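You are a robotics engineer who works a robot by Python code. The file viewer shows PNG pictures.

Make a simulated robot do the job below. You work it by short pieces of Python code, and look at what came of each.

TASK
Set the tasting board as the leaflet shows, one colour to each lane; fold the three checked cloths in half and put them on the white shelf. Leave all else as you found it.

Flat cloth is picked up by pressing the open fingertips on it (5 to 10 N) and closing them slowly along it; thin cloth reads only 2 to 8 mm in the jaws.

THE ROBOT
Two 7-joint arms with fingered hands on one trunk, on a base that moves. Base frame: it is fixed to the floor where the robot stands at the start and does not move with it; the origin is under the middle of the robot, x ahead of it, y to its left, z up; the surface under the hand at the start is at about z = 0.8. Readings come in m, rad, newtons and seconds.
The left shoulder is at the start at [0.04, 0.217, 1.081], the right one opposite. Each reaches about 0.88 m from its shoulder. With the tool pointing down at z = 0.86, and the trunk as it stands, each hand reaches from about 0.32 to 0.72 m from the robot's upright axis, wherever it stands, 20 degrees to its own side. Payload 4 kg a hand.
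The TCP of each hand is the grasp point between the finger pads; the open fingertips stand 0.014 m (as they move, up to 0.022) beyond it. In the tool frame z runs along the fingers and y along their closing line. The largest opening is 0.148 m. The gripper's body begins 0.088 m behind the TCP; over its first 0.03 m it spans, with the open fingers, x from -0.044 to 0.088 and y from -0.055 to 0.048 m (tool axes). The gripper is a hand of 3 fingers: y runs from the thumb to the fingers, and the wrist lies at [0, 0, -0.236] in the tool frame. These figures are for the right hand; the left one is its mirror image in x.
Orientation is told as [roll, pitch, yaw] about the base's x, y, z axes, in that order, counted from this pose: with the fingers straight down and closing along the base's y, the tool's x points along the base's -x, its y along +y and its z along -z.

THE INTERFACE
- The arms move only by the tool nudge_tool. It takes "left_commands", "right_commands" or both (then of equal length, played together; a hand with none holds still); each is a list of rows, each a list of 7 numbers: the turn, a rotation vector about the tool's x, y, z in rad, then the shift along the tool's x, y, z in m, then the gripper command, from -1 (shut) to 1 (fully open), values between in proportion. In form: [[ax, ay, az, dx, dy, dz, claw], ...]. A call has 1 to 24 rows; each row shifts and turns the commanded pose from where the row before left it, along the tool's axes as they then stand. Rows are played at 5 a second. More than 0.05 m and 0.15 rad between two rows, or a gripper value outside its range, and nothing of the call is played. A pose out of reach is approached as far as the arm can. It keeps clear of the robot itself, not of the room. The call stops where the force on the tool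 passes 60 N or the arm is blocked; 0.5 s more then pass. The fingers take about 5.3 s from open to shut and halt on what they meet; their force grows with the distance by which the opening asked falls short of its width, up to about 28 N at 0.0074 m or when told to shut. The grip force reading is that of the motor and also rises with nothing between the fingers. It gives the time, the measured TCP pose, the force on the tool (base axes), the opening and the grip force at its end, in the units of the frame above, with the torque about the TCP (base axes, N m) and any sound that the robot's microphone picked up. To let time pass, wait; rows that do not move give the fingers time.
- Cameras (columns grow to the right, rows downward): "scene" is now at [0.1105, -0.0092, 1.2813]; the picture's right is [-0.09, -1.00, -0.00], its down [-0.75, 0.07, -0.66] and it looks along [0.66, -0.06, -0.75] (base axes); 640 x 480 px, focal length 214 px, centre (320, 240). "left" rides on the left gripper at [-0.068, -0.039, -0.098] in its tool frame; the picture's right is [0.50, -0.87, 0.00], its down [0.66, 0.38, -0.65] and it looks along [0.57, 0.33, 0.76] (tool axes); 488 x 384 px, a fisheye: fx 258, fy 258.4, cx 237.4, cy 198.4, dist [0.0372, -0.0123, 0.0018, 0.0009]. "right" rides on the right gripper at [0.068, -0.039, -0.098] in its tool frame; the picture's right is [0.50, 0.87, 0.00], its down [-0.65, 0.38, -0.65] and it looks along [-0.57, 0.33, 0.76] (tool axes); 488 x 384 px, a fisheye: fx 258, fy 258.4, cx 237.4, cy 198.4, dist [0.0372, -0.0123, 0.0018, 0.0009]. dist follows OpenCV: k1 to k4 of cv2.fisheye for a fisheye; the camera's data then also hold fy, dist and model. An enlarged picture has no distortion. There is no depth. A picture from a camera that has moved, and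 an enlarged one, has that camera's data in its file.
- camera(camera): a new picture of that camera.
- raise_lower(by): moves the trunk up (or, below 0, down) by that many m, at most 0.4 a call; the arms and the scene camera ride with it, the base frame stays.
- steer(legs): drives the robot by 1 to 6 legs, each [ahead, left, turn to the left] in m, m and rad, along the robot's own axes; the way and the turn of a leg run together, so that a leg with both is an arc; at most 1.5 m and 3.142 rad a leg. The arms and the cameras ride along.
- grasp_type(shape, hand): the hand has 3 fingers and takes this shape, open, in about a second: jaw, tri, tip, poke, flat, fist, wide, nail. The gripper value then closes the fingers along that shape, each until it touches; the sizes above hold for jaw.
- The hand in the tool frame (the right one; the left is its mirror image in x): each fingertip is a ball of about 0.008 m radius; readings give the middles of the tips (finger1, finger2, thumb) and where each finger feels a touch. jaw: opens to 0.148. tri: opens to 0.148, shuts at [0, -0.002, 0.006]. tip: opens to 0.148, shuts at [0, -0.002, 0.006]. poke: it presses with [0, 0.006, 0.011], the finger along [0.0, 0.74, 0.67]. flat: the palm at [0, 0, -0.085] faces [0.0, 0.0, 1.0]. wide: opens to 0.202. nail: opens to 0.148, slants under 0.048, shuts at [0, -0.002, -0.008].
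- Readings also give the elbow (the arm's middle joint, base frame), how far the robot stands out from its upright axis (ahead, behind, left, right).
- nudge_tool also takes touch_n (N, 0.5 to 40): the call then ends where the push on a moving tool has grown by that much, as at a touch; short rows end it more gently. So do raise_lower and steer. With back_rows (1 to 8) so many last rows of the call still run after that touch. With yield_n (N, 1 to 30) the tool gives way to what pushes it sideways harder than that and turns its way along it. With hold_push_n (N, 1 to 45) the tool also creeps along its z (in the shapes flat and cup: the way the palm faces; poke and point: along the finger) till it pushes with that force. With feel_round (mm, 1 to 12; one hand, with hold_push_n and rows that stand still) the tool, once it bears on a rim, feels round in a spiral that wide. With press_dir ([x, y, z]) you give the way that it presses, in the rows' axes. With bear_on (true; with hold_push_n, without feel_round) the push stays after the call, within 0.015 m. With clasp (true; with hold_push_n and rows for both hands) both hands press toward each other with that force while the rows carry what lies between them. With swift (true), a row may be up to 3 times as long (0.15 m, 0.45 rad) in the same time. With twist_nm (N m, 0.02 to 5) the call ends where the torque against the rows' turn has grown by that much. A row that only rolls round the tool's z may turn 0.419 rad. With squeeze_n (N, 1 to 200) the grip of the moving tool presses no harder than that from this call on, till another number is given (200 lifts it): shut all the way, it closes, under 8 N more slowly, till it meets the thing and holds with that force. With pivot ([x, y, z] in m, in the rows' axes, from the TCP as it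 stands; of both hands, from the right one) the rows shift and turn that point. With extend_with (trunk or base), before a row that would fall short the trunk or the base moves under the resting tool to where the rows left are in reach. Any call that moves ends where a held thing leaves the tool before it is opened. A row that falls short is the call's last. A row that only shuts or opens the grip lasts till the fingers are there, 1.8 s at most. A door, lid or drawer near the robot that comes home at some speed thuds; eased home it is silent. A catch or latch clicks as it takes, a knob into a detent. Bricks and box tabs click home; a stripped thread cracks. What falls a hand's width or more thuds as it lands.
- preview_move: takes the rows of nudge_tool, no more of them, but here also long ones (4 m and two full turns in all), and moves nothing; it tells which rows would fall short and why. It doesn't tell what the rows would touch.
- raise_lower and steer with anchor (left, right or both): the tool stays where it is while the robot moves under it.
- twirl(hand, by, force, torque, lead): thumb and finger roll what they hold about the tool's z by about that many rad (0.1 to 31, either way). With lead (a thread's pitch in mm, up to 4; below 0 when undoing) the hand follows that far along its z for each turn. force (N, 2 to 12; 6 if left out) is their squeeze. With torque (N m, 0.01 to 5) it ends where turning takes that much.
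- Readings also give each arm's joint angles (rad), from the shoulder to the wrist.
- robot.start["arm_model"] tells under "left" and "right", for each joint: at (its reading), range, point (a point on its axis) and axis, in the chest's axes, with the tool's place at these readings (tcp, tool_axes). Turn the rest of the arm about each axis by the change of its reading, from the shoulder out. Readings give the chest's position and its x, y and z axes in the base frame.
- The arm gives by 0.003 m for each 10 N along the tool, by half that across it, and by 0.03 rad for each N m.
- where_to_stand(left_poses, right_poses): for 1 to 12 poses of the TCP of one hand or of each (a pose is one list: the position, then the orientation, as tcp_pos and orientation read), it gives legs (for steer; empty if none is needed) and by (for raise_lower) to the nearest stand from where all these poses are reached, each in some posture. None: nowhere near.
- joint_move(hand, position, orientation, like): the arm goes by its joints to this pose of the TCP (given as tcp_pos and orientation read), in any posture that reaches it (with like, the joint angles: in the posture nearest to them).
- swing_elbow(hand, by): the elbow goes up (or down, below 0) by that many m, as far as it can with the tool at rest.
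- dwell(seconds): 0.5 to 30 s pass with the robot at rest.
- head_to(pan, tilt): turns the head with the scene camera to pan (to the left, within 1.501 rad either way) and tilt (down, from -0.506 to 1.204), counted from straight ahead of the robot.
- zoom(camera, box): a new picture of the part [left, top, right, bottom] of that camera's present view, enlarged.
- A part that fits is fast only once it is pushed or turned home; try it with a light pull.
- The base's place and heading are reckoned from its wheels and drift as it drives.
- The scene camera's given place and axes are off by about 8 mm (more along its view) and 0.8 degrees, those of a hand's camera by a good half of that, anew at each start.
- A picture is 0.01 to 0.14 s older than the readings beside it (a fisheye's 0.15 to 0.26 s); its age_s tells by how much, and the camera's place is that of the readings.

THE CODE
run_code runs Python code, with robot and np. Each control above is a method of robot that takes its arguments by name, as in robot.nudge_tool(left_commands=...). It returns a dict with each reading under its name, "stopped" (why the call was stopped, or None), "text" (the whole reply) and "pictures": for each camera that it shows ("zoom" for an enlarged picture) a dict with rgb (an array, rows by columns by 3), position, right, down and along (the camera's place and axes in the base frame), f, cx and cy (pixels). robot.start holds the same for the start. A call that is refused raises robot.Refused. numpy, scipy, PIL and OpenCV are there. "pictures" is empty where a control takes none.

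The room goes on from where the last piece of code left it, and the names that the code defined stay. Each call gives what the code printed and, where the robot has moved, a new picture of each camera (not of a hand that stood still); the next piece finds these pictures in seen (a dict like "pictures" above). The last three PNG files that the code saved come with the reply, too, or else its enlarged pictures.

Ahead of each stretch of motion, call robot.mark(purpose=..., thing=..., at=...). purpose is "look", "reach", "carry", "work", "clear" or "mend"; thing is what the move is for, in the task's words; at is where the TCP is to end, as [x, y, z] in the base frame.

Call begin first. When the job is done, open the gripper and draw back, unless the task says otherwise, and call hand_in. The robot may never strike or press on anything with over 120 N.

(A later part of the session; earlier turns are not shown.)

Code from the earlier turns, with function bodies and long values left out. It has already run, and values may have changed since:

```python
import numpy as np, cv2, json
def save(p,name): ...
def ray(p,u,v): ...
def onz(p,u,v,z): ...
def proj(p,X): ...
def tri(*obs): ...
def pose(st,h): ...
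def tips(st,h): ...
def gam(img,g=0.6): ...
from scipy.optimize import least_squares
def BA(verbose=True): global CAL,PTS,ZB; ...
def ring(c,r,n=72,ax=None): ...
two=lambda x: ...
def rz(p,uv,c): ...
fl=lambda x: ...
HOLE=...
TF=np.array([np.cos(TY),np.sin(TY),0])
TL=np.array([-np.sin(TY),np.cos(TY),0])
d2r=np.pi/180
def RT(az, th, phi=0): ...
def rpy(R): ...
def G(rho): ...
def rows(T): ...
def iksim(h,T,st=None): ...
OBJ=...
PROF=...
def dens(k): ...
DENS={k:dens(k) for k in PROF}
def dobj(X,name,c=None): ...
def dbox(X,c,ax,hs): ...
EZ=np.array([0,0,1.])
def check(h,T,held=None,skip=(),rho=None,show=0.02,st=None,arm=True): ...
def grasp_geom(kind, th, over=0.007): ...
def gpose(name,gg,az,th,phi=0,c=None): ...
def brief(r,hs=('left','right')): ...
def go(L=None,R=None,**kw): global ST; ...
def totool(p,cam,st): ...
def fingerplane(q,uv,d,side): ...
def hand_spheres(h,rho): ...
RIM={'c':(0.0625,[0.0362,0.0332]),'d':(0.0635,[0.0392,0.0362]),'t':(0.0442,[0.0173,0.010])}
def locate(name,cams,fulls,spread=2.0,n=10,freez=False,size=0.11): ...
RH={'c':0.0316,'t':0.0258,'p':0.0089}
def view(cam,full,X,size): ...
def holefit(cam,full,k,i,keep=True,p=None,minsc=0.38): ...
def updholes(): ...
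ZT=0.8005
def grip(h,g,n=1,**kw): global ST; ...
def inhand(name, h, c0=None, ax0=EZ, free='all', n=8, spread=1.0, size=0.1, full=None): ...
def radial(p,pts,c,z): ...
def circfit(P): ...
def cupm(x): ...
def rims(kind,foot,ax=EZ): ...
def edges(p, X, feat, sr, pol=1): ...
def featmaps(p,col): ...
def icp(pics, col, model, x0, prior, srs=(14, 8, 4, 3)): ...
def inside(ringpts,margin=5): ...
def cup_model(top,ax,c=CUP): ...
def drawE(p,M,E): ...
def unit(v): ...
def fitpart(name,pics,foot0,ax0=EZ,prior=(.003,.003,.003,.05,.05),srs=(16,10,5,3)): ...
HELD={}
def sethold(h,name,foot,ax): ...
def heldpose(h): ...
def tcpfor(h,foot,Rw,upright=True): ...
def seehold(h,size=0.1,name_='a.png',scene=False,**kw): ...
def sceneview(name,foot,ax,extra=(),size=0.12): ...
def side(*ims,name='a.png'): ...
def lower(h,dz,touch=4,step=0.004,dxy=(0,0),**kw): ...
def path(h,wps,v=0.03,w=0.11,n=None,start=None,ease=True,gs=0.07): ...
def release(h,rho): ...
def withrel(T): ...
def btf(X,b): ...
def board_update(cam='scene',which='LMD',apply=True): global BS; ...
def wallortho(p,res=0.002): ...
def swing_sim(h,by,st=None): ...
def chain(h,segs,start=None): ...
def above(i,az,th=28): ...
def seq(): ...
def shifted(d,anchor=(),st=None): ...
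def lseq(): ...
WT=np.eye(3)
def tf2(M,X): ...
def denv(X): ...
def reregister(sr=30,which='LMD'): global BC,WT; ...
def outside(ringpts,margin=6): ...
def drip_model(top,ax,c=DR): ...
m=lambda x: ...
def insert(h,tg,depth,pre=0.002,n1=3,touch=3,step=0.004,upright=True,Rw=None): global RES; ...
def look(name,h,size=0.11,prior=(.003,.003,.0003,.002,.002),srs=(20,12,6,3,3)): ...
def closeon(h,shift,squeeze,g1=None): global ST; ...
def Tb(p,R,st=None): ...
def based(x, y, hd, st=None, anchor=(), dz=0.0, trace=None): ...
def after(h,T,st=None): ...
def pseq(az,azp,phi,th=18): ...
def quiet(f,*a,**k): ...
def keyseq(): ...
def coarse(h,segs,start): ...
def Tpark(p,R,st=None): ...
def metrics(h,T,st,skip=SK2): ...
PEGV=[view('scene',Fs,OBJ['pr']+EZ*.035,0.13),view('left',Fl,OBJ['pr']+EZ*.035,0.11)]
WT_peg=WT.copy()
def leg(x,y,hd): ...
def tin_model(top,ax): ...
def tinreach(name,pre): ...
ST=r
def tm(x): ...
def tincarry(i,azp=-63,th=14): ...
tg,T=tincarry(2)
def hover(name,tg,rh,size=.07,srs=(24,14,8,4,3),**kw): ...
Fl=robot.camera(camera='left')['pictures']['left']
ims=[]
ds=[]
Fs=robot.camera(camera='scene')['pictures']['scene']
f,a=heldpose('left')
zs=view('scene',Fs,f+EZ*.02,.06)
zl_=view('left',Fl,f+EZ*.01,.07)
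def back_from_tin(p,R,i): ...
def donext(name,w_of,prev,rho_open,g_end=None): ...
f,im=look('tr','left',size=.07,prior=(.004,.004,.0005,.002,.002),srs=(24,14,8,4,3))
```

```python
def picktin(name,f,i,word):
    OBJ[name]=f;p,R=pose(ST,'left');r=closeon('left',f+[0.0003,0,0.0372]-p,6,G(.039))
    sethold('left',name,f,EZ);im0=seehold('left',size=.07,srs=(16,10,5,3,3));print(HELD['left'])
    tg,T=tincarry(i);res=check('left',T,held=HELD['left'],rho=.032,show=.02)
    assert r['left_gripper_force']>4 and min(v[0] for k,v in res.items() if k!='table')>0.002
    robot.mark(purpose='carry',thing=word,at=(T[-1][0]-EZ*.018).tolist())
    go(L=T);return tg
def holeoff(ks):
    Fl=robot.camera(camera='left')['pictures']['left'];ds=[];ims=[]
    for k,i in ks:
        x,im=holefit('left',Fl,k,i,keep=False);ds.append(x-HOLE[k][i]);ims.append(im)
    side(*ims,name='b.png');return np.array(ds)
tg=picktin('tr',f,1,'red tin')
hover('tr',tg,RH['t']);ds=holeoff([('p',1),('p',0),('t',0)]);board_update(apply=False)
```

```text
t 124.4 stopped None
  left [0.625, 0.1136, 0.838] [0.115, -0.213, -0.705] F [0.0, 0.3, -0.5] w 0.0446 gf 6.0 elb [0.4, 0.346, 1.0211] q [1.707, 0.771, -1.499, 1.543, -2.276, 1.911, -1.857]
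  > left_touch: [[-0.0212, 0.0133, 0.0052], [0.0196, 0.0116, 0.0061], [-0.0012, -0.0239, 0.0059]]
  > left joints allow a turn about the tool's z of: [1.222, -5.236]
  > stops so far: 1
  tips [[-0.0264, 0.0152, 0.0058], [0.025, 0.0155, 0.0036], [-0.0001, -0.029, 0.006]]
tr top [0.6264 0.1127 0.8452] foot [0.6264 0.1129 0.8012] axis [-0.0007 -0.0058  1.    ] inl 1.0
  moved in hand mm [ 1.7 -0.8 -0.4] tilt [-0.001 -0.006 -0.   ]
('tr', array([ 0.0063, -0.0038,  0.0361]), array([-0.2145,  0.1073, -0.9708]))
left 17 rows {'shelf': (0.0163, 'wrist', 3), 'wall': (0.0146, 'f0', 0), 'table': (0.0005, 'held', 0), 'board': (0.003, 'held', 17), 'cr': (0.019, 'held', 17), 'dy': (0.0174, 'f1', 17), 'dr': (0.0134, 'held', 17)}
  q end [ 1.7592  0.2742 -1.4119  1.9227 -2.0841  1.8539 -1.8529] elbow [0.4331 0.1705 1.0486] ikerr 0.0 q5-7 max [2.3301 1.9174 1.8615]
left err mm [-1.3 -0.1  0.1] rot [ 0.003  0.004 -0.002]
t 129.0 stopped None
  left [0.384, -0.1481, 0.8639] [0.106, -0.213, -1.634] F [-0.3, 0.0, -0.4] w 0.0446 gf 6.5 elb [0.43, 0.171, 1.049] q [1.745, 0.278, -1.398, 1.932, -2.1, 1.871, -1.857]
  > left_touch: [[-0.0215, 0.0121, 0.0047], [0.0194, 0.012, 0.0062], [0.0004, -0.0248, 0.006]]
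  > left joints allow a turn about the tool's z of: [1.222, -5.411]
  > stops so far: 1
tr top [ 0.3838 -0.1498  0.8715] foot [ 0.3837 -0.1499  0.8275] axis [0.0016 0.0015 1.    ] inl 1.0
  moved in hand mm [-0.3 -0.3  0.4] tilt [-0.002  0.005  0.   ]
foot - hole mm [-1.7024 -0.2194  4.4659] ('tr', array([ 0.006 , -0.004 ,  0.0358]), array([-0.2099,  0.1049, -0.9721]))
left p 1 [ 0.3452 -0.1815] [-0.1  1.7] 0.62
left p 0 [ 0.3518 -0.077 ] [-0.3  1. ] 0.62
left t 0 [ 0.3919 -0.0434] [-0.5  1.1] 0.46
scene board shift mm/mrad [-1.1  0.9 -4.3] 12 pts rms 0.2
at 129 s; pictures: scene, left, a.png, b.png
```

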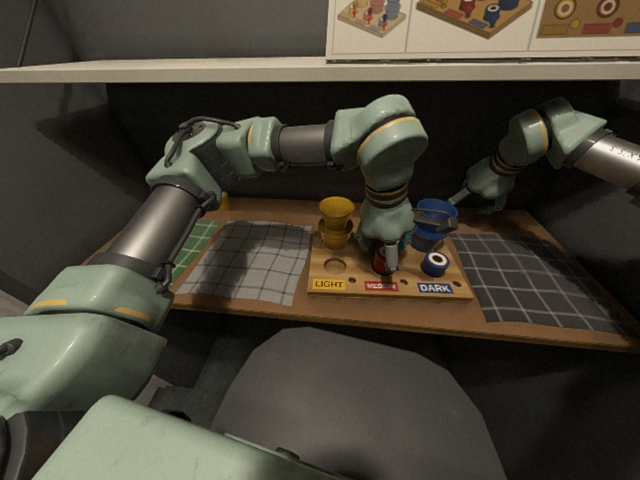

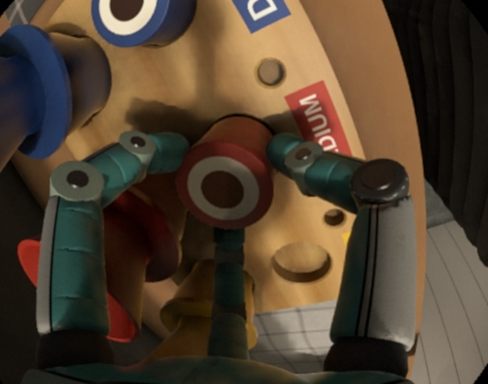

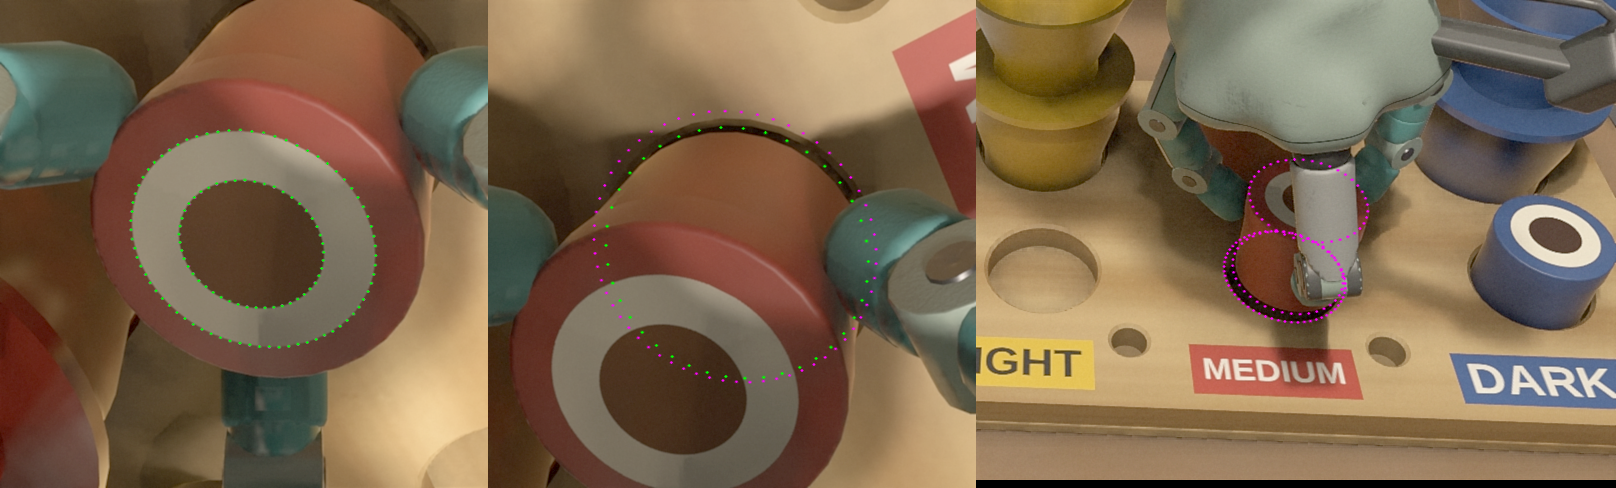

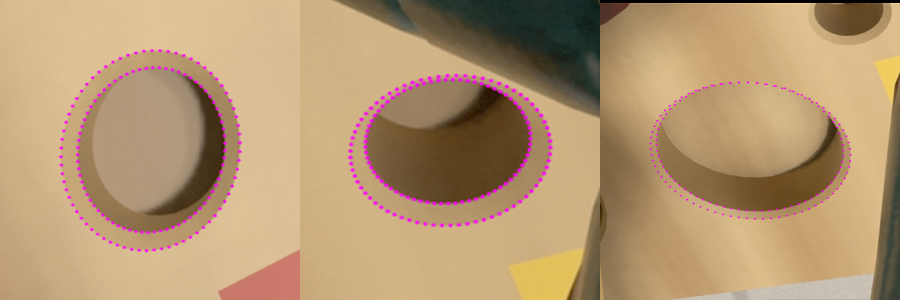

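```python
tg2=tg+np.r_[np.mean(ds,0),0]+[0,-.0002,0]
r=insert('left',tg2,0.0135,pre=0.0025,n1=2,touch=4)
hover('tr',tg2,RH['t'],srs=(14,8,4,3));f,a=heldpose('left');print(tips(ST,'left'))
assert f[2]<ZB-.0115
OBJ['tr']=np.r_[HOLE['t'][1],ZB-.0137]
r=donext('yellow tin',lambda p,R:tinreach('ty',back_from_tin(p,R,1)+[([0.52,0.24,0.87],RT(-22,25,-120),G(.045))]),'red tin',.036)
f,im=look('ty','left',size=.07,prior=(.004,.004,.0005,.002,.002),srs=(24,14,8,4,3));side(im,sceneview('tr',OBJ['tr'],EZ),name='b.png')
```

```text
left 6 rows {'shelf': (0.0398, 'elbow', 0)}
  q end [ 1.7136  0.2827 -1.4187  1.9462 -2.1258  1.8522 -1.8454] elbow [0.4356 0.1705 1.034 ] ikerr 0.0 q5-7 max [2.1258 1.8727 1.8633]
left err mm [ 0.1  0.5 -0. ] rot [-0.001  0.002 -0.   ]
t 130.6 stopped None
  left [0.3855, -0.1464, 0.8459] [0.106, -0.213, -1.634] F [-0.3, -0.3, -0.2] w 0.0446 gf 6.1 elb [0.432, 0.174, 1.037] q [1.714, 0.284, -1.419, 1.951, -2.126, 1.847, -1.84]
  > left_touch: [[-0.0202, 0.0123, 0.0052], [0.0199, 0.0113, 0.0057], [-0.0002, -0.0234, 0.006]]
  > left joints allow a turn about the tool's z of: [1.222, -5.411]
  > stops so far: 1
tr top [ 0.3853 -0.148   0.8534] foot [ 0.3848 -0.1484  0.8094] axis [0.0102 0.0107 0.9999] inl 1.0
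  moved in hand mm [-0.4 -0.3 -0.1] tilt [ 0.009  0.009 -0.   ]
foot - hole mm [ -0.31     0.1338 -13.6105] ('tr', array([ 0.0057, -0.0044,  0.0359]), array([-0.2003,  0.1131, -0.9732]))
[[ 0.4    -0.1735  0.848 ]
 [ 0.403  -0.1238  0.8368]
 [ 0.3572 -0.1466  0.8371]]
left 17 rows {'shelf': (0.0161, 'wrist', 13), 'wall': (0.0028, 'f0', 17), 'table': (0.0182, 'f2', 17), 'holder': (0.005, 'f1', 17), 'dy': (0.0145, 'f1', 0), 'ty': (0.0092, 'f1', 17)}
  q end [ 1.7032  1.0277 -1.4869  1.3258 -2.2453  1.8829 -2.3206] elbow [0.3551 0.4239 1.0091] ikerr 0.0 q5-7 max [2.2699 1.9575 2.3206]
t 131.7 stopped None
  left [0.3854, -0.1463, 0.8459] [0.105, -0.213, -1.634] F [-0.2, -0.3, 0.1] w 0.0544 gf 0.1 elb [0.432, 0.174, 1.037] q [1.714, 0.284, -1.419, 1.951, -2.124, 1.847, -1.84]
  > left_mean force: [-0.23, -0.46, 0.2]
  > right_mean force: [0.44, 1.09, -0.71]
  > left joints allow a turn about the tool's z of: [1.222, -5.411]
  > stops so far: 1
  tips [[-0.0305, 0.0177, 0.0055], [0.0304, 0.0166, 0.0065], [-0.0004, -0.0349, 0.0057]] torque [0.06, -0.02, 0.01]
left err mm [ 0.1 -0.3  0.9] rot [-0.004 -0.009  0.002]
t 136.8 stopped None
  left [0.6576, 0.295, 0.839] [0.127, -0.22, -0.71] F [0.1, 0.2, -0.7] w 0.0677 gf 0.0 elb [0.349, 0.427, 1.012] q [1.696, 1.033, -1.477, 1.342, -2.248, 1.871, -2.302]
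  > left joints allow a turn about the tool's z of: [0.698, -5.585]
  > stops so far: 1
ty top [0.658  0.2942 0.8445] foot [0.658  0.2943 0.8005] axis [ 0.0006 -0.0015  1.    ] inl 1.0
  off mm [ 0.5 -1.   0. ] tcp-foot [-0.0004  0.0007  0.0385]
at 137 s; pictures: scene, left, a.png, b.png
```

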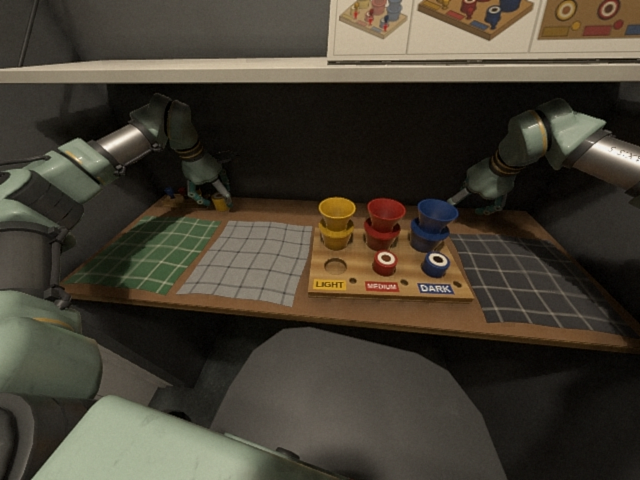

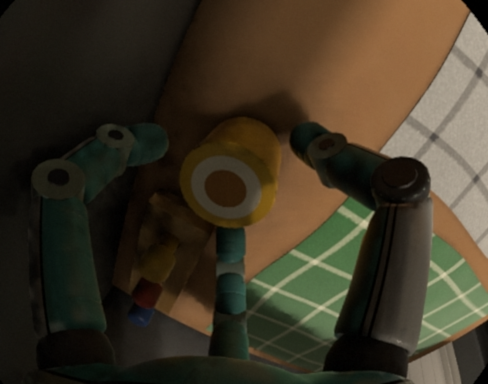

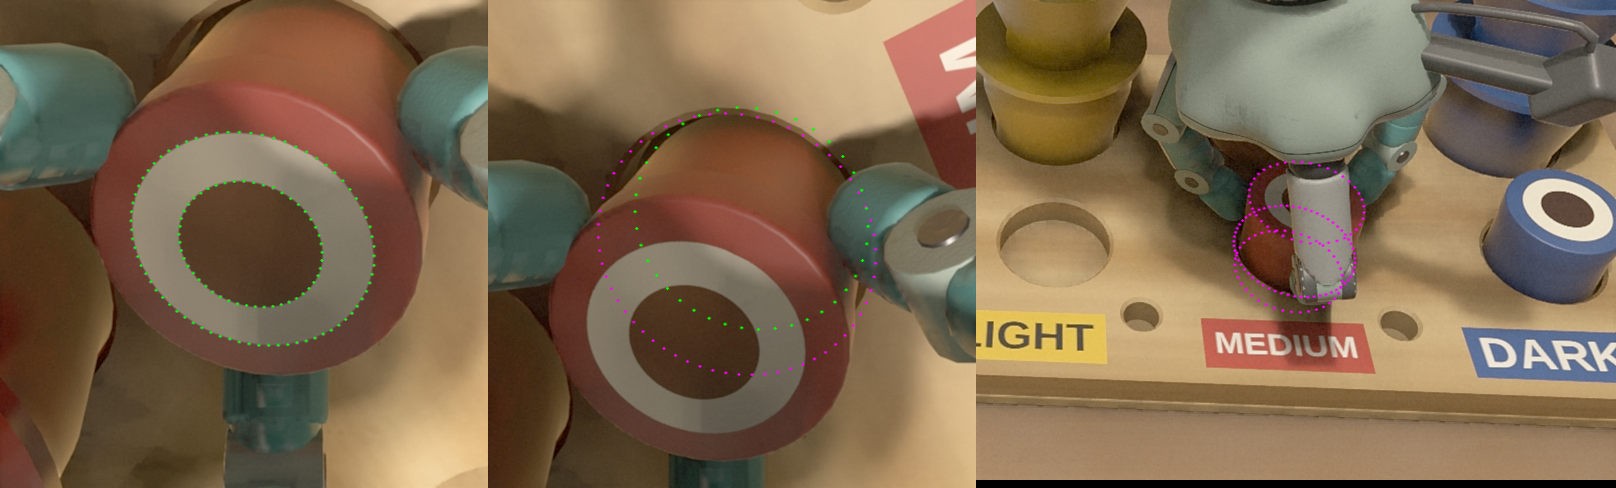

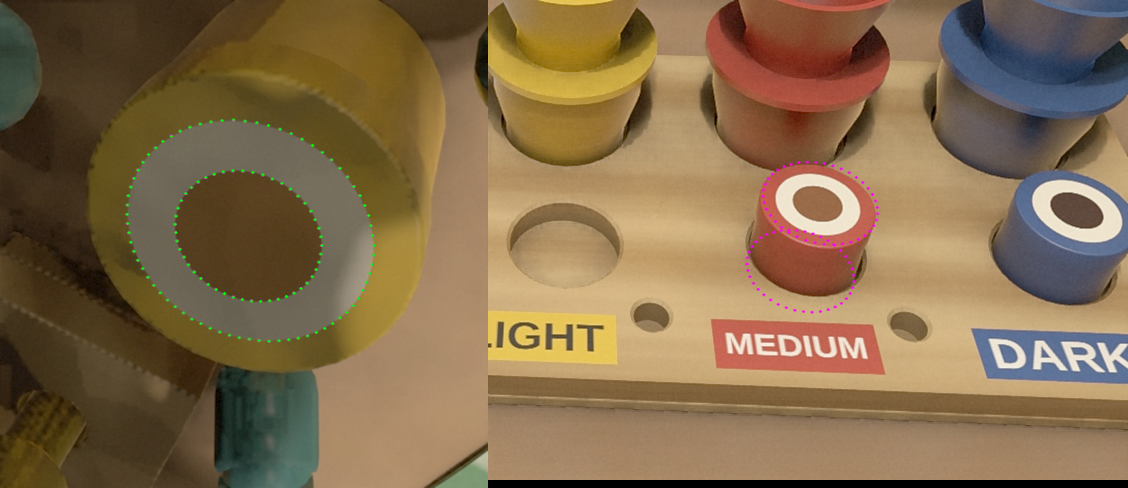

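```python
Fl=robot.camera(camera='left')['pictures']['left'];PEGV.append(view('left',Fl,OBJ['pr']+[0,-.01,.03],0.11));save(cv2.resize(gam(PEGV[-1]['rgb'],.5),None,fx=1.5,fy=1.5),'c.png')
tg=picktin('ty',f,0,'yellow tin')
hover('ty',tg,RH['t']);ds=holeoff([('p',0)]);board_update(apply=False);board_update('left',which='L',apply=False)
```

```text
t 138.5 stopped None
  left [0.658, 0.2944, 0.8381] [0.127, -0.22, -0.71] F [0.4, 0.1, -0.1] w 0.0436 gf 5.8 elb [0.35, 0.427, 1.012] q [1.695, 1.033, -1.477, 1.342, -2.248, 1.869, -2.3]
  > left_touch: [[-0.0207, 0.0115, 0.0051], [0.021, 0.0133, 0.0068], [0.0001, -0.0227, 0.0067]]
  > left joints allow a turn about the tool's z of: [0.698, -5.585]
  > stops so far: 1
  tips [[-0.0254, 0.0151, 0.0062], [0.0258, 0.0148, 0.0051], [-0.0004, -0.0285, 0.0055]]
ty top [0.6599 0.2943 0.8454] foot [0.66   0.2943 0.8014] axis [-0.002  -0.0004  1.    ] inl 1.0
  moved in hand mm [2.  0.  0.8] tilt [-0.002 -0.    -0.   ]
('ty', array([ 0.0065, -0.0034,  0.036 ]), array([-0.217 ,  0.122 , -0.9685]))
left 16 rows {'shelf': (0.0148, 'wrist', 4), 'wall': (0.0028, 'f0', 0), 'table': (0.0008, 'held', 0), 'board': (0.003, 'held', 16), 'holder': (0.0138, 'f1', 0), 'cy': (0.019, 'held', 16), 'dy': (0.0134, 'held', 16)}
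  q end [ 1.7293  0.5678 -1.3535  2.1735 -2.0746  1.9004 -1.9183] elbow [0.4262 0.2766 1.0363] ikerr 0.0 q5-7 max [2.26   1.9439 2.3061]
left err mm [ 0.5 -0.3 -0.5] rot [ 0.003  0.006 -0.002]
t 143.0 stopped None
  left [0.3918, -0.0432, 0.8632] [0.119, -0.216, -1.637] F [0.1, 0.1, -0.6] w 0.0436 gf 6.1 elb [0.422, 0.278, 1.04] q [1.728, 0.571, -1.356, 2.171, -2.072, 1.897, -1.923]
  > left_touch: [[-0.0211, 0.0115, 0.0045], [0.0196, 0.0127, 0.0075], [-0.0002, -0.0231, 0.0059]]
  > left joints allow a turn about the tool's z of: [1.222, -5.585]
  > stops so far: 1
ty top [ 0.3925 -0.0448  0.8704] foot [ 0.3922 -0.0446  0.8264] axis [ 0.0074 -0.0026  1.    ] inl 1.0
  moved in hand mm [-0.4  0.  -0. ] tilt [ 0.001  0.001 -0.   ]
foot - hole mm [-0.1535 -0.2019  3.4348] ('ty', array([ 0.0065, -0.0038,  0.036 ]), array([-0.2164,  0.1234, -0.9685]))
left p 0 [ 0.3518 -0.0772] [-0.3  0.8] 0.63
scene board shift mm/mrad [-1.1  0.7 -4.6] 12 pts rms 0.2
left board shift mm/mrad [-1.2  1.4 -4.3] 2 pts rms 0.21
at 143 s; pictures: scene, left, c.png, a.png, b.png
```

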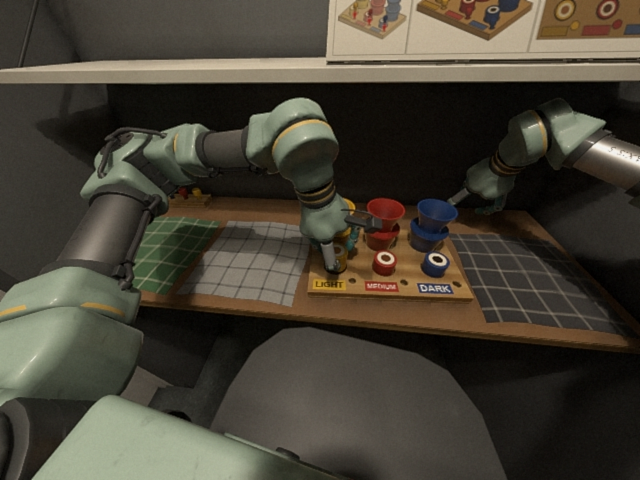

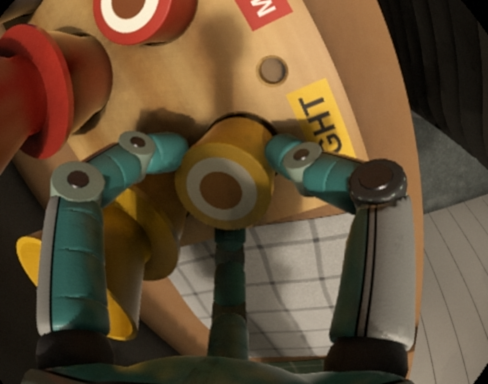

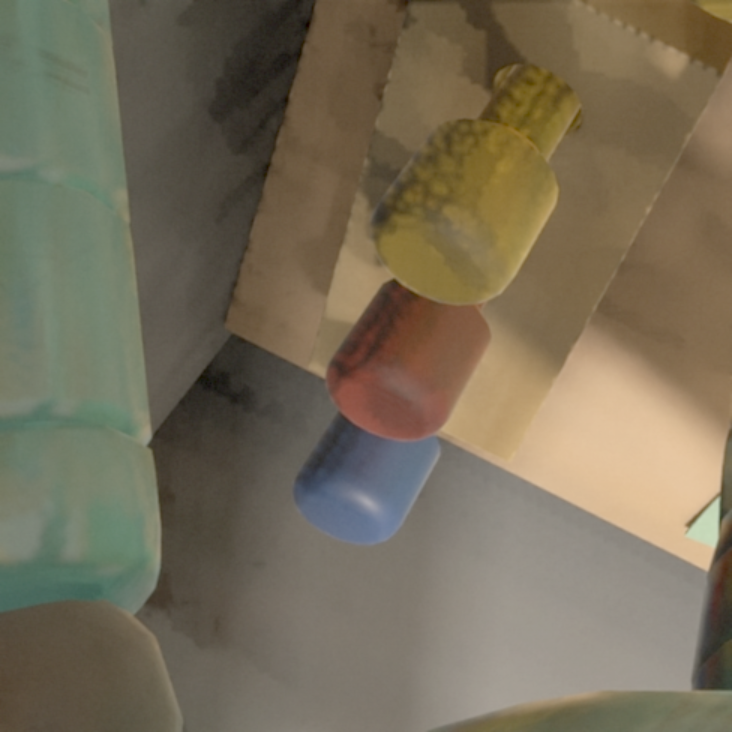

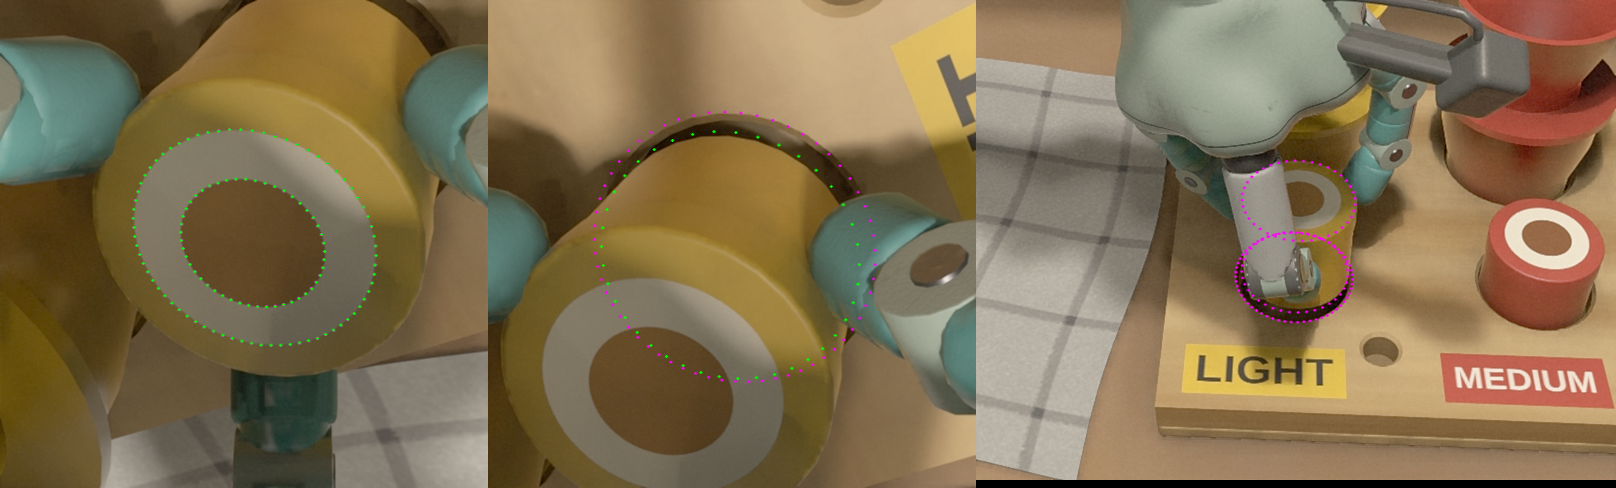

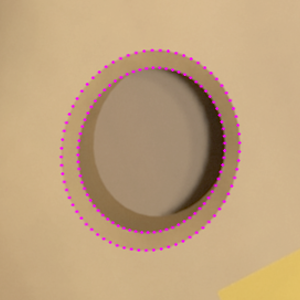

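```python
tg2=tg+np.r_[np.mean(ds,0),0]+[0,-.0002,0]
r=insert('left',tg2,0.0135,pre=0.002,n1=1,touch=4)
hover('ty',tg2,RH['t'],srs=(14,8,4,3));f,a=heldpose('left');print(tips(ST,'left'))
OBJ['ty']=np.r_[HOLE['t'][0],ZB-.0137]
def retf(p,M):
    q=dict(p);q['position']=tf2(M,p['position']);M0=M.copy();M0[:2,2]=0
    for k in ('right','down','along'): q[k]=tf2(M0,p[k])
    return q
Mx=WT@np.linalg.inv(WT_peg);PV=[retf(PEGV[0],Mx),retf(PEGV[1],Mx),PEGV[2]]
PEG=dict(rh=0.0108,hh=0.020,rs=0.0063,H=0.047,rt=0.003)
def peg_rings(top,ax,c=PEG):
    head=[ring(top-ax*(c['rt']*(1-np.sin(t))),c['rh']-c['rt']*(1-np.cos(t)),36,ax) for t in np.linspace(0,np.pi/2,4)]+[ring(top-ax*c['hh'],c['rh'],36,ax)]
    return np.vstack(head),np.vstack([ring(top-ax*c['hh'],c['rs'],36,ax),ring(top-ax*c['H'],c['rs'],36,ax)])
def hullpts(p,X,n=90):
    uv=proj(p,X);h=uv[cv2.convexHull(uv.astype(np.float32),returnPoints=False)[:,0]];h=np.vstack([h,h[:1]]);s=np.r_[0,np.cumsum(np.linalg.norm(np.diff(h,axis=0),axis=1))]
    t=np.linspace(0,s[-1],n,endpoint=False);Q=np.stack([np.interp(t,s,h[:,0]),np.interp(t,s,h[:,1])],1)
    d=np.roll(Q,-1,0)-np.roll(Q,1,0);nn=np.stack([-d[:,1],d[:,0]],1);nn/=np.linalg.norm(nn,axis=1)[:,None];nn*=np.sign(np.sum(nn*(Q-Q.mean(0))));return Q,nn,h
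def sil_edges(p,X,feat,sr,excl=None,zmin=None):
    Q,n,h=hullpts(p,X);ss=np.arange(-sr,sr+.01,.5);S=(Q[:,None]+ss[None,:,None]*n[:,None]).astype(np.float32)
    v=cv2.remap(feat,S[...,0],S[...,1],cv2.INTER_LINEAR,borderMode=cv2.BORDER_REPLICATE);g=-np.gradient(v,axis=1);j=np.argmax(g*np.exp(-.5*(ss/sr)**2),1);st=g[np.arange(len(j)),j]
    w=((j>0)&(j<len(ss)-1))*np.clip(st/max(np.percentile(st,60),1e-4),0,1)
    if excl is not None: w*=np.array([cv2.pointPolygonTest(excl.astype(np.float32),(float(a),float(b)),True)<-4 for a,b in Q])
    if zmin is not None: w*=X[np.argmax(n@proj(p,X).T,1),2]*0+1
    return Q+ss[j][:,None]*n,n,w
def pegfit(pics,col,un,x0,prior,srs=(14,8,4,3),shank=False):
    x=np.array(x0,float);x0=x.copy();prior=np.array(prior,float);FM=[featmaps(p,col)['key'] for p in pics]
    for sr in srs:
        hd,sk=peg_rings(*un(x));E=[]
        for p,fm in zip(pics,FM):
            E.append((p,0)+sil_edges(p,hd,fm,sr))
            if shank: E.append((p,1)+sil_edges(p,sk,fm,sr,hullpts(p,hd)[2]))
        def f(y):
            M=peg_rings(*un(y));return np.concatenate([((n@proj(p,M[i]).T).max(1)-np.sum(n*e,1))*w for p,i,e,n,w in E]+[(y-x0)/prior])
        s=least_squares(f,x,x_scale=prior,loss='cauchy',f_scale=max(.7,sr/5));x=s.x
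    ims=[]
    for p in pics:
        im=gam(p['rgb'],.55).copy()
        for X in peg_rings(*un(x)): cv2.polylines(im,[(hullpts(p,X)[2]*16).astype(np.int32)],True,(255,0,255),1,cv2.LINE_AA,4)
        for q,i,e,n,w in E:
            if q is p:
                for (u,v),ww in zip(e,w):
                    if ww>.4: cv2.circle(im,(int(u*16),int(v*16)),14,(0,255,0),-1,cv2.LINE_AA,4)
        ims.append(im)
    return x,ims
init={'py':[(PV[0],395,222),(PV[1],757-640,122),(PV[2],425/1.5,252/1.5)],'pr':[(PV[0],315,224),(PV[1],790-640,268),(PV[2],382/1.5,400/1.5)],'pb':[(PV[0],238,227),(PV[1],815-640,378),(PV[2],342/1.5,512/1.5)]}
rows_=[]
for n_,o in init.items():
    X,res=tri(*o);print(n_,X,res)
    un=lambda x:(x[:3],EZ,dict(PEG,rh=x[3],hh=x[4]))
    x,ims=pegfit(PV,n_[1],un,[*X,.0108,.02],[.003]*3+[.001,.002],srs=(8,5,3));print(x);rows_.append(np.hstack([i[:480] for i in ims]));OBJ[n_]=np.r_[x[:2],x[2]-PEG['H']]
save(np.vstack(rows_),'b.png')
```

```text
left 5 rows {'shelf': (0.0579, 'elbow', 0)}
  q end [ 1.6948  0.5775 -1.3738  2.196  -2.1073  1.8754 -1.9022] elbow [0.4268 0.2782 1.0253] ikerr 0.0 q5-7 max [2.1073 1.8978 1.9265]
left err mm [-0.7  0.2  0.4] rot [ 0.003 -0.    -0.   ]
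t 144.5 stopped None
  left [0.3907, -0.0421, 0.8467] [0.127, -0.215, -1.639] F [0.3, -0.3, -0.3] w 0.0436 gf 5.5 elb [0.423, 0.279, 1.03] q [1.7, 0.576, -1.375, 2.201, -2.108, 1.876, -1.897]
  > left_touch: [[-0.0211, 0.0119, 0.005], [0.0202, 0.0124, 0.0067], [0.0006, -0.023, 0.0058]]
  > left joints allow a turn about the tool's z of: [1.222, -5.411]
  > stops so far: 1
ty top [ 0.3915 -0.0438  0.8539] foot [ 0.3915 -0.0436  0.8099] axis [ 0.0014 -0.0046  1.    ] inl 1.0
  moved in hand mm [ 0.  -0.1 -0.1] tilt [ 0.002 -0.002 -0.   ]
foot - hole mm [ -0.6599   0.2415 -13.1251] ('ty', array([ 0.0065, -0.0037,  0.0361]), array([-0.2177,  0.1253, -0.9679]))
[[ 0.4047 -0.0688  0.848 ]
 [ 0.4077 -0.0187  0.8381]
 [ 0.363  -0.0425  0.8379]]
py [0.6835 0.3722 0.8531] [0.0014, 0.0015, 0.0001]
[0.6843 0.3749 0.852  0.0124 0.017 ]
pr [0.6852 0.4168 0.8538] [0.0017, 0.001, 0.0008]
[0.6855 0.4199 0.8534 0.0106 0.0183]
pb [0.6878 0.461  0.8541] [0.0013, 0.0008, 0.0006]
[0.6881 0.4649 0.8532 0.0109 0.0176]
at 144 s; pictures: scene, left, a.png, b.png
```

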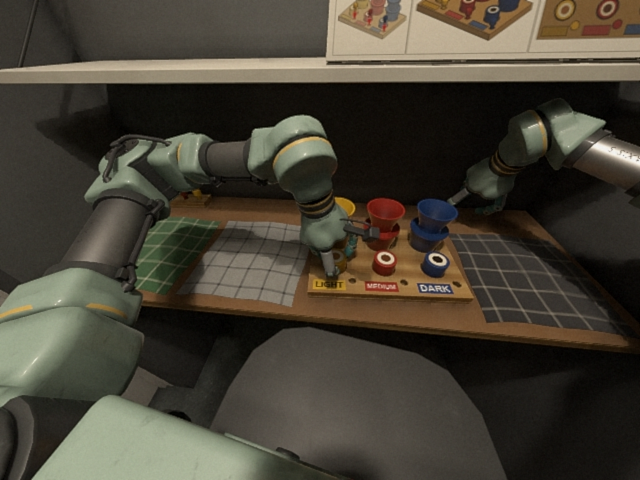

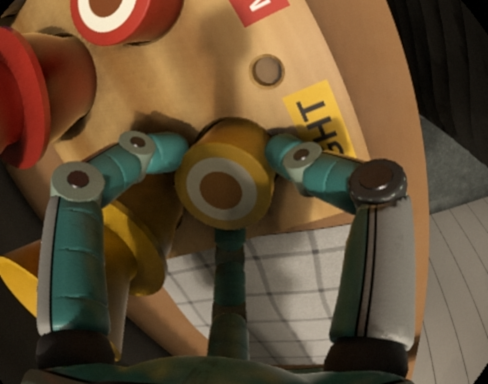

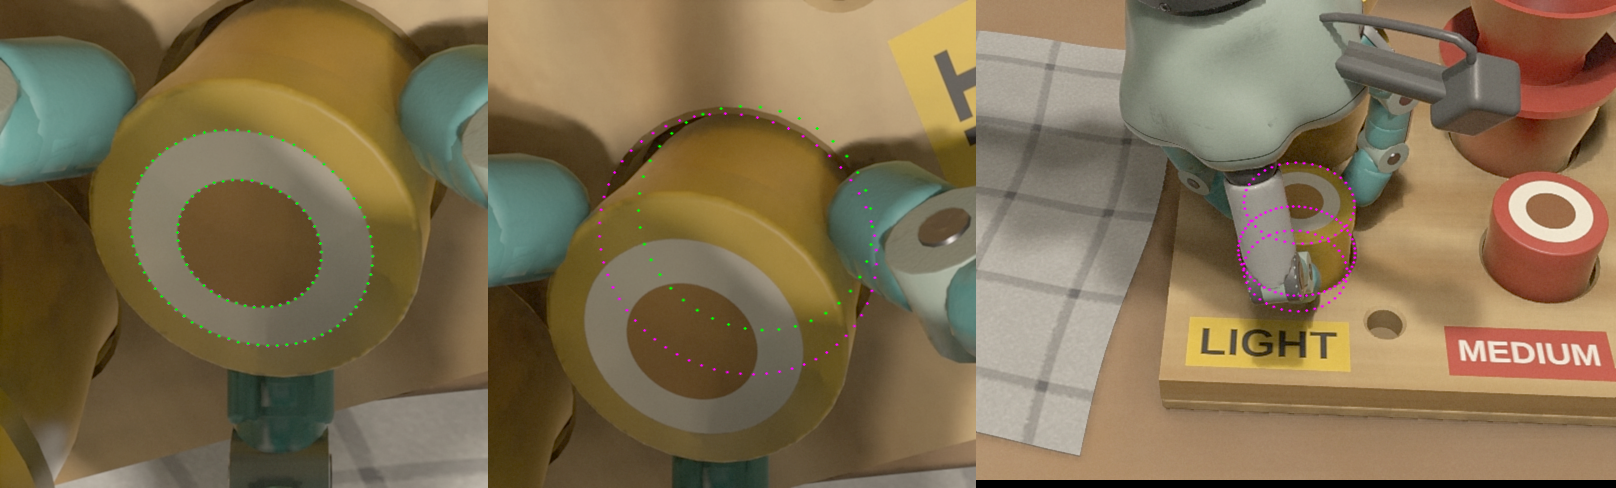

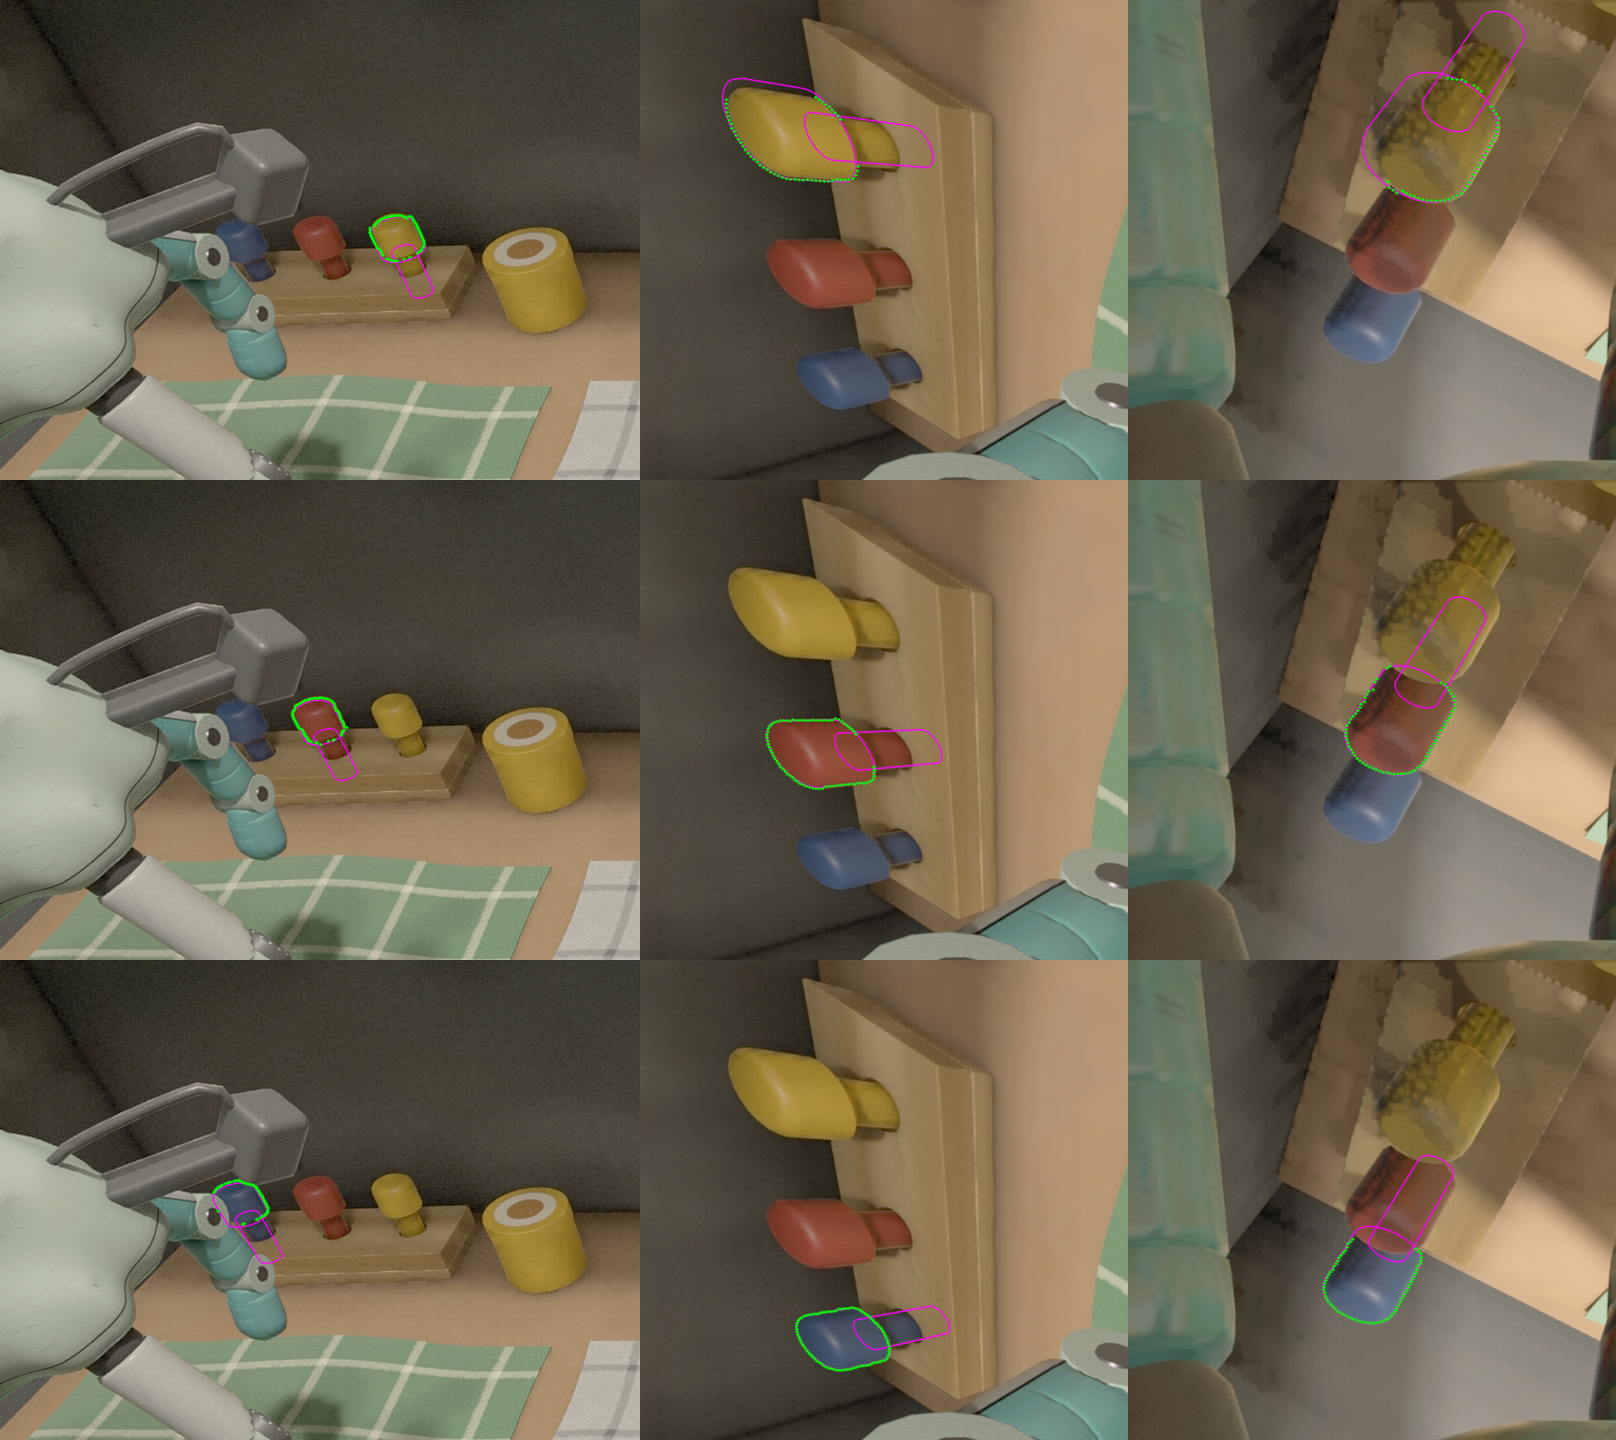

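```python
Fl=robot.camera(camera='left')['pictures']['left'];q=totool(Fl,'left',ST)
print('f1 rho .029',[fingerplane(q,uv,np.array([-.866,.5,0]),0.010) for uv in [(77,181),(133,141)]])
print('thumb rho .029',[fingerplane(q,uv,np.array([0,-1.,0]),0.010) for uv in [(379,179),(303,154)]])
Wi=np.linalg.inv(WT)
for uv in ((312,10),(270,170),(228,325)):
    X=tf2(Wi,onz(PV[2],uv[0]/1.5,uv[1]/1.5,ZT));print('table back',round(X@TF,4),round(X@TL,4))
for uv in ((148,443),(190,385)):
    o,d=ray(PV[2],uv[0]/1.5,uv[1]/1.5)
    print('corner ray',[(round(tf2(Wi,o+d*t)@TF,3),round(tf2(Wi,o+d*t)@TL,3)) for t in (.27,.29,.31,.33)])
for uv in ((405,10),(355,220),(312,365),(512,460),(600,300),(720,75)):
    X=tf2(Wi,onz(PV[2],uv[0]/1.5,uv[1]/1.5,.822));print('holder',round(X@TF,4),round(X@TL,4))
print([ (round(tf2(Wi,OBJ[k])@TF,4),round(tf2(Wi,OBJ[k])@TL,4)) for k in ('py','pr','pb')])
z=PV[1];print('shank at holder',rz(z,(905-640,268),OBJ['pr']),onz(z,912-640,281,.822))
```

```text
f1 rho .029 [array([ 0.056 , -0.0434]), array([ 0.0475, -0.0122])]
thumb rho .029 [array([ 0.058 , -0.0448]), array([ 0.0396, -0.0173])]
table back 0.684 0.4788
table back 0.6837 0.5335
table back 0.6835 0.6047
corner ray [(np.float64(0.671), np.float64(0.548)), (np.float64(0.674), np.float64(0.567)), (np.float64(0.678), np.float64(0.585)), (np.float64(0.681), np.float64(0.604))]
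corner ray [(np.float64(0.671), np.float64(0.544)), (np.float64(0.674), np.float64(0.562)), (np.float64(0.677), np.float64(0.581)), (np.float64(0.681), np.float64(0.599))]
holder 0.661 0.4409
holder 0.6569 0.5
holder 0.6548 0.5578
holder 0.6064 0.5562
holder 0.6097 0.4867
holder 0.6133 0.4205
[(np.float64(0.6385), np.float64(0.4497)), (np.float64(0.6347), np.float64(0.4946)), (np.float64(0.6323), np.float64(0.5396))]
shank at holder (np.float64(0.0001), np.float64(0.8156)) [0.6743 0.4193 0.822 ]
at 144 s; pictures: none, as the robot has not moved
```

```python
def hand_spheres(h,rho):
    m=1 if h=='right' else -1;S=[];nm=[];X=[.008,.029,.05,.056,.082]
    for i,d in enumerate([np.array([.866*m,.5,0]),np.array([-.866*m,.5,0]),np.array([0,-1.,0])]):
        t=np.array([rho,.006]);a=np.array([np.interp(rho,X,[.031,.0475,.0604,.066,.079] if i<2 else [.026,.040,.054,.0574,.078]),np.interp(rho,X,[-.007,-.012,-.018,-.0187,-.018] if i<2 else [-.011,-.017,-.02,-.0185,-.018])])
        k=np.array([np.interp(rho,X,[.048,.057,.065,.066,.066]),np.interp(rho,X,[-.04,-.044,-.05,-.051,-.05])]);b=np.array([.04,-.098])
        for (r_,z_),rad in [(t,.009),(t*.7+a*.3,.009),(t*.35+a*.65,.0095),(a,.0105),(a*.67+k*.33,.01),(a*.33+k*.67,.01),(k,.0125),(k*.67+b*.33,.012),(k*.33+b*.67,.012),(b,.016)]:
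            S.append([*(d*r_+[0,0,z_]),rad]);nm.append('f%d'%i)
    for c,rad,n_ in [((0,0,-.122),.04,'palm'),((0,0,-.16),.035,'neck'),((0,0,-.195),.04,'neck'),((0,0,-.236),.052,'wrist'),((.075*m,-.043,-.106),.018,'cam'),((.06*m,-.035,-.13),.015,'cam')]:
        S.append([*c,rad]);nm.append(n_)
    return np.array(S),nm
WALL=0.685
PEG.update(rh=0.0106,hh=0.018,H=0.044);PROF['p']=[(0,.0063),(.026,.0063),(.0261,.0106),(.044,.0106)];DENS['p']=dens('p');RIM['p']=(0.044,None)
OBJ['py']=np.array([0.6828,0.375,0.809]);OBJ['pr']=np.array([0.6855,0.420,0.809]);OBJ['pb']=np.array([0.688,0.465,0.809])
def mn(res,skip=()): 
    k=min((k for k in res if k not in skip),key=lambda k:res[k][0]);return (res[k][0],k,res[k][1])
gp=np.array([0.0,0.039,.0185])
for phi in (-120,-90,0,30,45,60,75,90):
    out=[]
    for n_ in ('py','pr','pb'):
        best=max(((mn(quiet(check,'left',[gpose(n_,gp,az,17,phi)+(G(.027),)],arm=False),(n_,'holder')),az) for az in range(-40,50,8)),key=lambda t:t[0][0]);out.append(best)
    pl=[(az,mn(quiet(check,'left',[gpose(None,gp,az,17,phi,c=np.r_[HOLE['p'][1],.809])+(G(.026),)],arm=False),('board',))) for az in range(-110,-10,12)]
    print(phi,out);print('     place',[(a,v) for a,v in pl if v[0]>0.003])
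```

```text
-120 [((-0.0042, 'wall', 'f0'), 8), ((-0.0026, 'py', 'f2'), 8), ((0.0014, 'wall', 'f0'), -24)]
     place [(-26, (0.0085, 'tr', 'f1')), (-14, (0.0102, 'tr', 'f0'))]
-90 [((-0.003, 'wall', 'cam'), -16), ((-0.0028, 'wall', 'f0'), -24), ((-0.0003, 'wall', 'f0'), -24)]
     place [(-62, (0.0062, 'tr', 'f1')), (-50, (0.0118, 'tr', 'f1')), (-38, (0.0064, 'tr', 'f0'))]
0 [((0.0095, 'pr', 'f2'), 48), ((-0.0028, 'wall', 'f2'), 0), ((-0.006, 'pr', 'f1'), 48)]
     place [(-26, (0.0085, 'tr', 'f0')), (-14, (0.0102, 'tr', 'f2'))]
30 [((0.0098, 'wall', 'f2'), 8), ((0.0025, 'pb', 'f2'), 32), ((0.0085, 'wall', 'f1'), 40)]
     place [(-62, (0.0062, 'tr', 'f0')), (-50, (0.0118, 'tr', 'f0')), (-38, (0.0066, 'tr', 'f2'))]
45 [((0.0099, 'pr', 'f2'), 0), ((0.0023, 'pb', 'f2'), 16), ((0.009, 'pr', 'f1'), 24)]
     place [(-74, (0.0081, 'tr', 'f0')), (-62, (0.0108, 'tr', 'f2')), (-50, (0.0048, 'tr', 'f2'))]
60 [((0.0095, 'pr', 'f2'), -16), ((0.0023, 'pb', 'f2'), 0), ((0.0088, 'wall', 'f1'), 16)]
     place [(-86, (0.0101, 'tr', 'f0')), (-74, (0.0082, 'tr', 'f2'))]
75 [((0.0091, 'pr', 'f2'), -32), ((0.0009, 'pb', 'f2'), -16), ((0.0109, 'wall', 'f1'), 0)]
     place [(-98, (0.0121, 'tr', 'f0')), (-86, (0.0058, 'tr', 'f2'))]
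90 [((0.0047, 'pr', 'f2'), -40), ((0.0006, 'py', 'f1'), -40), ((0.0074, 'wall', 'f1'), -8)]
     place [(-110, (0.0107, 'tr', 'f2')), (-98, (0.0038, 'tr', 'f2'))]
at 144 s; pictures: none, as the robot has not moved
```

```python
gp=np.array([0.0,0.0404,.0185]);PH=45;TH=17
def pegreach(name,az,pre):
    pg,Rg=gpose(name,gp,az,TH,PH);u=np.array([np.cos(az*d2r),np.sin(az*d2r),0])
    return pg,pre+[(pg-.05*u+EZ*.02,RT(az,28,PH),G(.029)),(pg-.008*u+EZ*.015,RT(az,26,PH),G(.028)),(pg,Rg,G(.027))]
def w_pb(p,R): return pegreach('pb',22,[(p+[0,0,.004],R,G(.038)),(p+[-.004,.002,.036],R,G(.04)),(np.array([0.385,0.06,0.885]),RT(-45,15,-98),G(.038)),(np.array([0.45,0.25,0.875]),RT(-15,22,-28),G(.034)),(np.array([0.56,0.39,0.868]),RT(14,28,35),G(.03))])
p,R=pose(ST,'left');pg,w=w_pb(p,R);T=path('left',w,v=.04,w=.135,start=release('left',.036));res=check('left',T[3:],show=.02)
s_=after('left',T)
def pegcarry(i,azp=-65,start=None,f=None):
    tg=np.r_[HOLE['p'][i],ZB];h='left';f=heldpose(h)[0] if f is None else f
    w=[tcpfor(h,f+[-.05,-.02,-.002],RT(10,30,PH),False),tcpfor(h,[0.50,0.28,ZT+.030],RT(-15,26,PH),False),tcpfor(h,[0.385,0.08,ZB+.022],RT(-50,18,PH),False)]
    if i>0: w+=[tcpfor(h,[0.335,-0.06,ZB+.024],RT(azp,TH,PH),False)]
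    w+=[tcpfor(h,tg+[-.009,.02,.02],RT(azp,TH,PH),False),tcpfor(h,tg+EZ*.004,RT(azp,TH,PH))]
    return tg,path(h,w,v=.04,start=start)
keep=HELD['left'];Rg=w[-1][1];HELD['left']=('pb',Rg.T@(OBJ['pb']-pg),Rg.T@EZ)
st1=tcpfor('left',OBJ['pb']+EZ*.019,RT(22,24,PH),False)+(-1,)
check('left',path('left',[st1],start=T[-1][:2]+(-1,),n=4),st=s_,held=HELD['left'],rho=.0185,show=.015)
tg,T2_=pegcarry(2,start=st1,f=OBJ['pb']+EZ*.019);check('left',T2_,st=s_,held=HELD['left'],rho=.0185,show=.015);HELD['left']=keep
```

```text
left 36 rows {'shelf': (0.0138, 'wrist', 33), 'wall': (0.0136, 'f1', 36), 'holder': (0.003, 'f0', 36), 'lwall': (0.014, 'cam', 36), 'dy': (0.0029, 'f0', 2), 'ty': (0.017, 'f1', 0), 'pr': (0.0045, 'f1', 33), 'pb': (0.0046, 'f0', 36)}
  q end [ 1.578   1.0167 -1.1349  0.8543 -2.6511  1.9948  0.5304] elbow [0.3575 0.4222 0.9931] ikerr 0.0 q5-7 max [2.6574 2.093  1.8801]
left 4 rows {'shelf': (0.0083, 'wrist', 4), 'table': (0.0085, 'held', 0), 'holder': (-0.0107, 'held', 1), 'lwall': (0.014, 'cam', 0), 'pr': (0.0073, 'f1', 0)}
  q end [ 1.5285  1.1126 -1.0846  1.1009 -2.6647  1.9521  0.6789] elbow [0.3339 0.4486 0.985 ] ikerr 0.0 q5-7 max [2.6647 1.9948 0.6789]
left 25 rows {'shelf': (0.0083, 'wrist', 0), 'board': (0.003, 'held', 25), 'holder': (0.0018, 'held', 2), 'tb': (0.0135, 'f0', 25), 'pr': (0.0095, 'f1', 2)}
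  q end [ 1.6326 -0.1336 -1.2666  1.6195 -2.4178  2.0586  0.9413] elbow [0.4    0.0252 1.0102] ikerr 0.0 q5-7 max [2.6643 2.2543 1.0275]
at 144 s; pictures: none, as the robot has not moved
```

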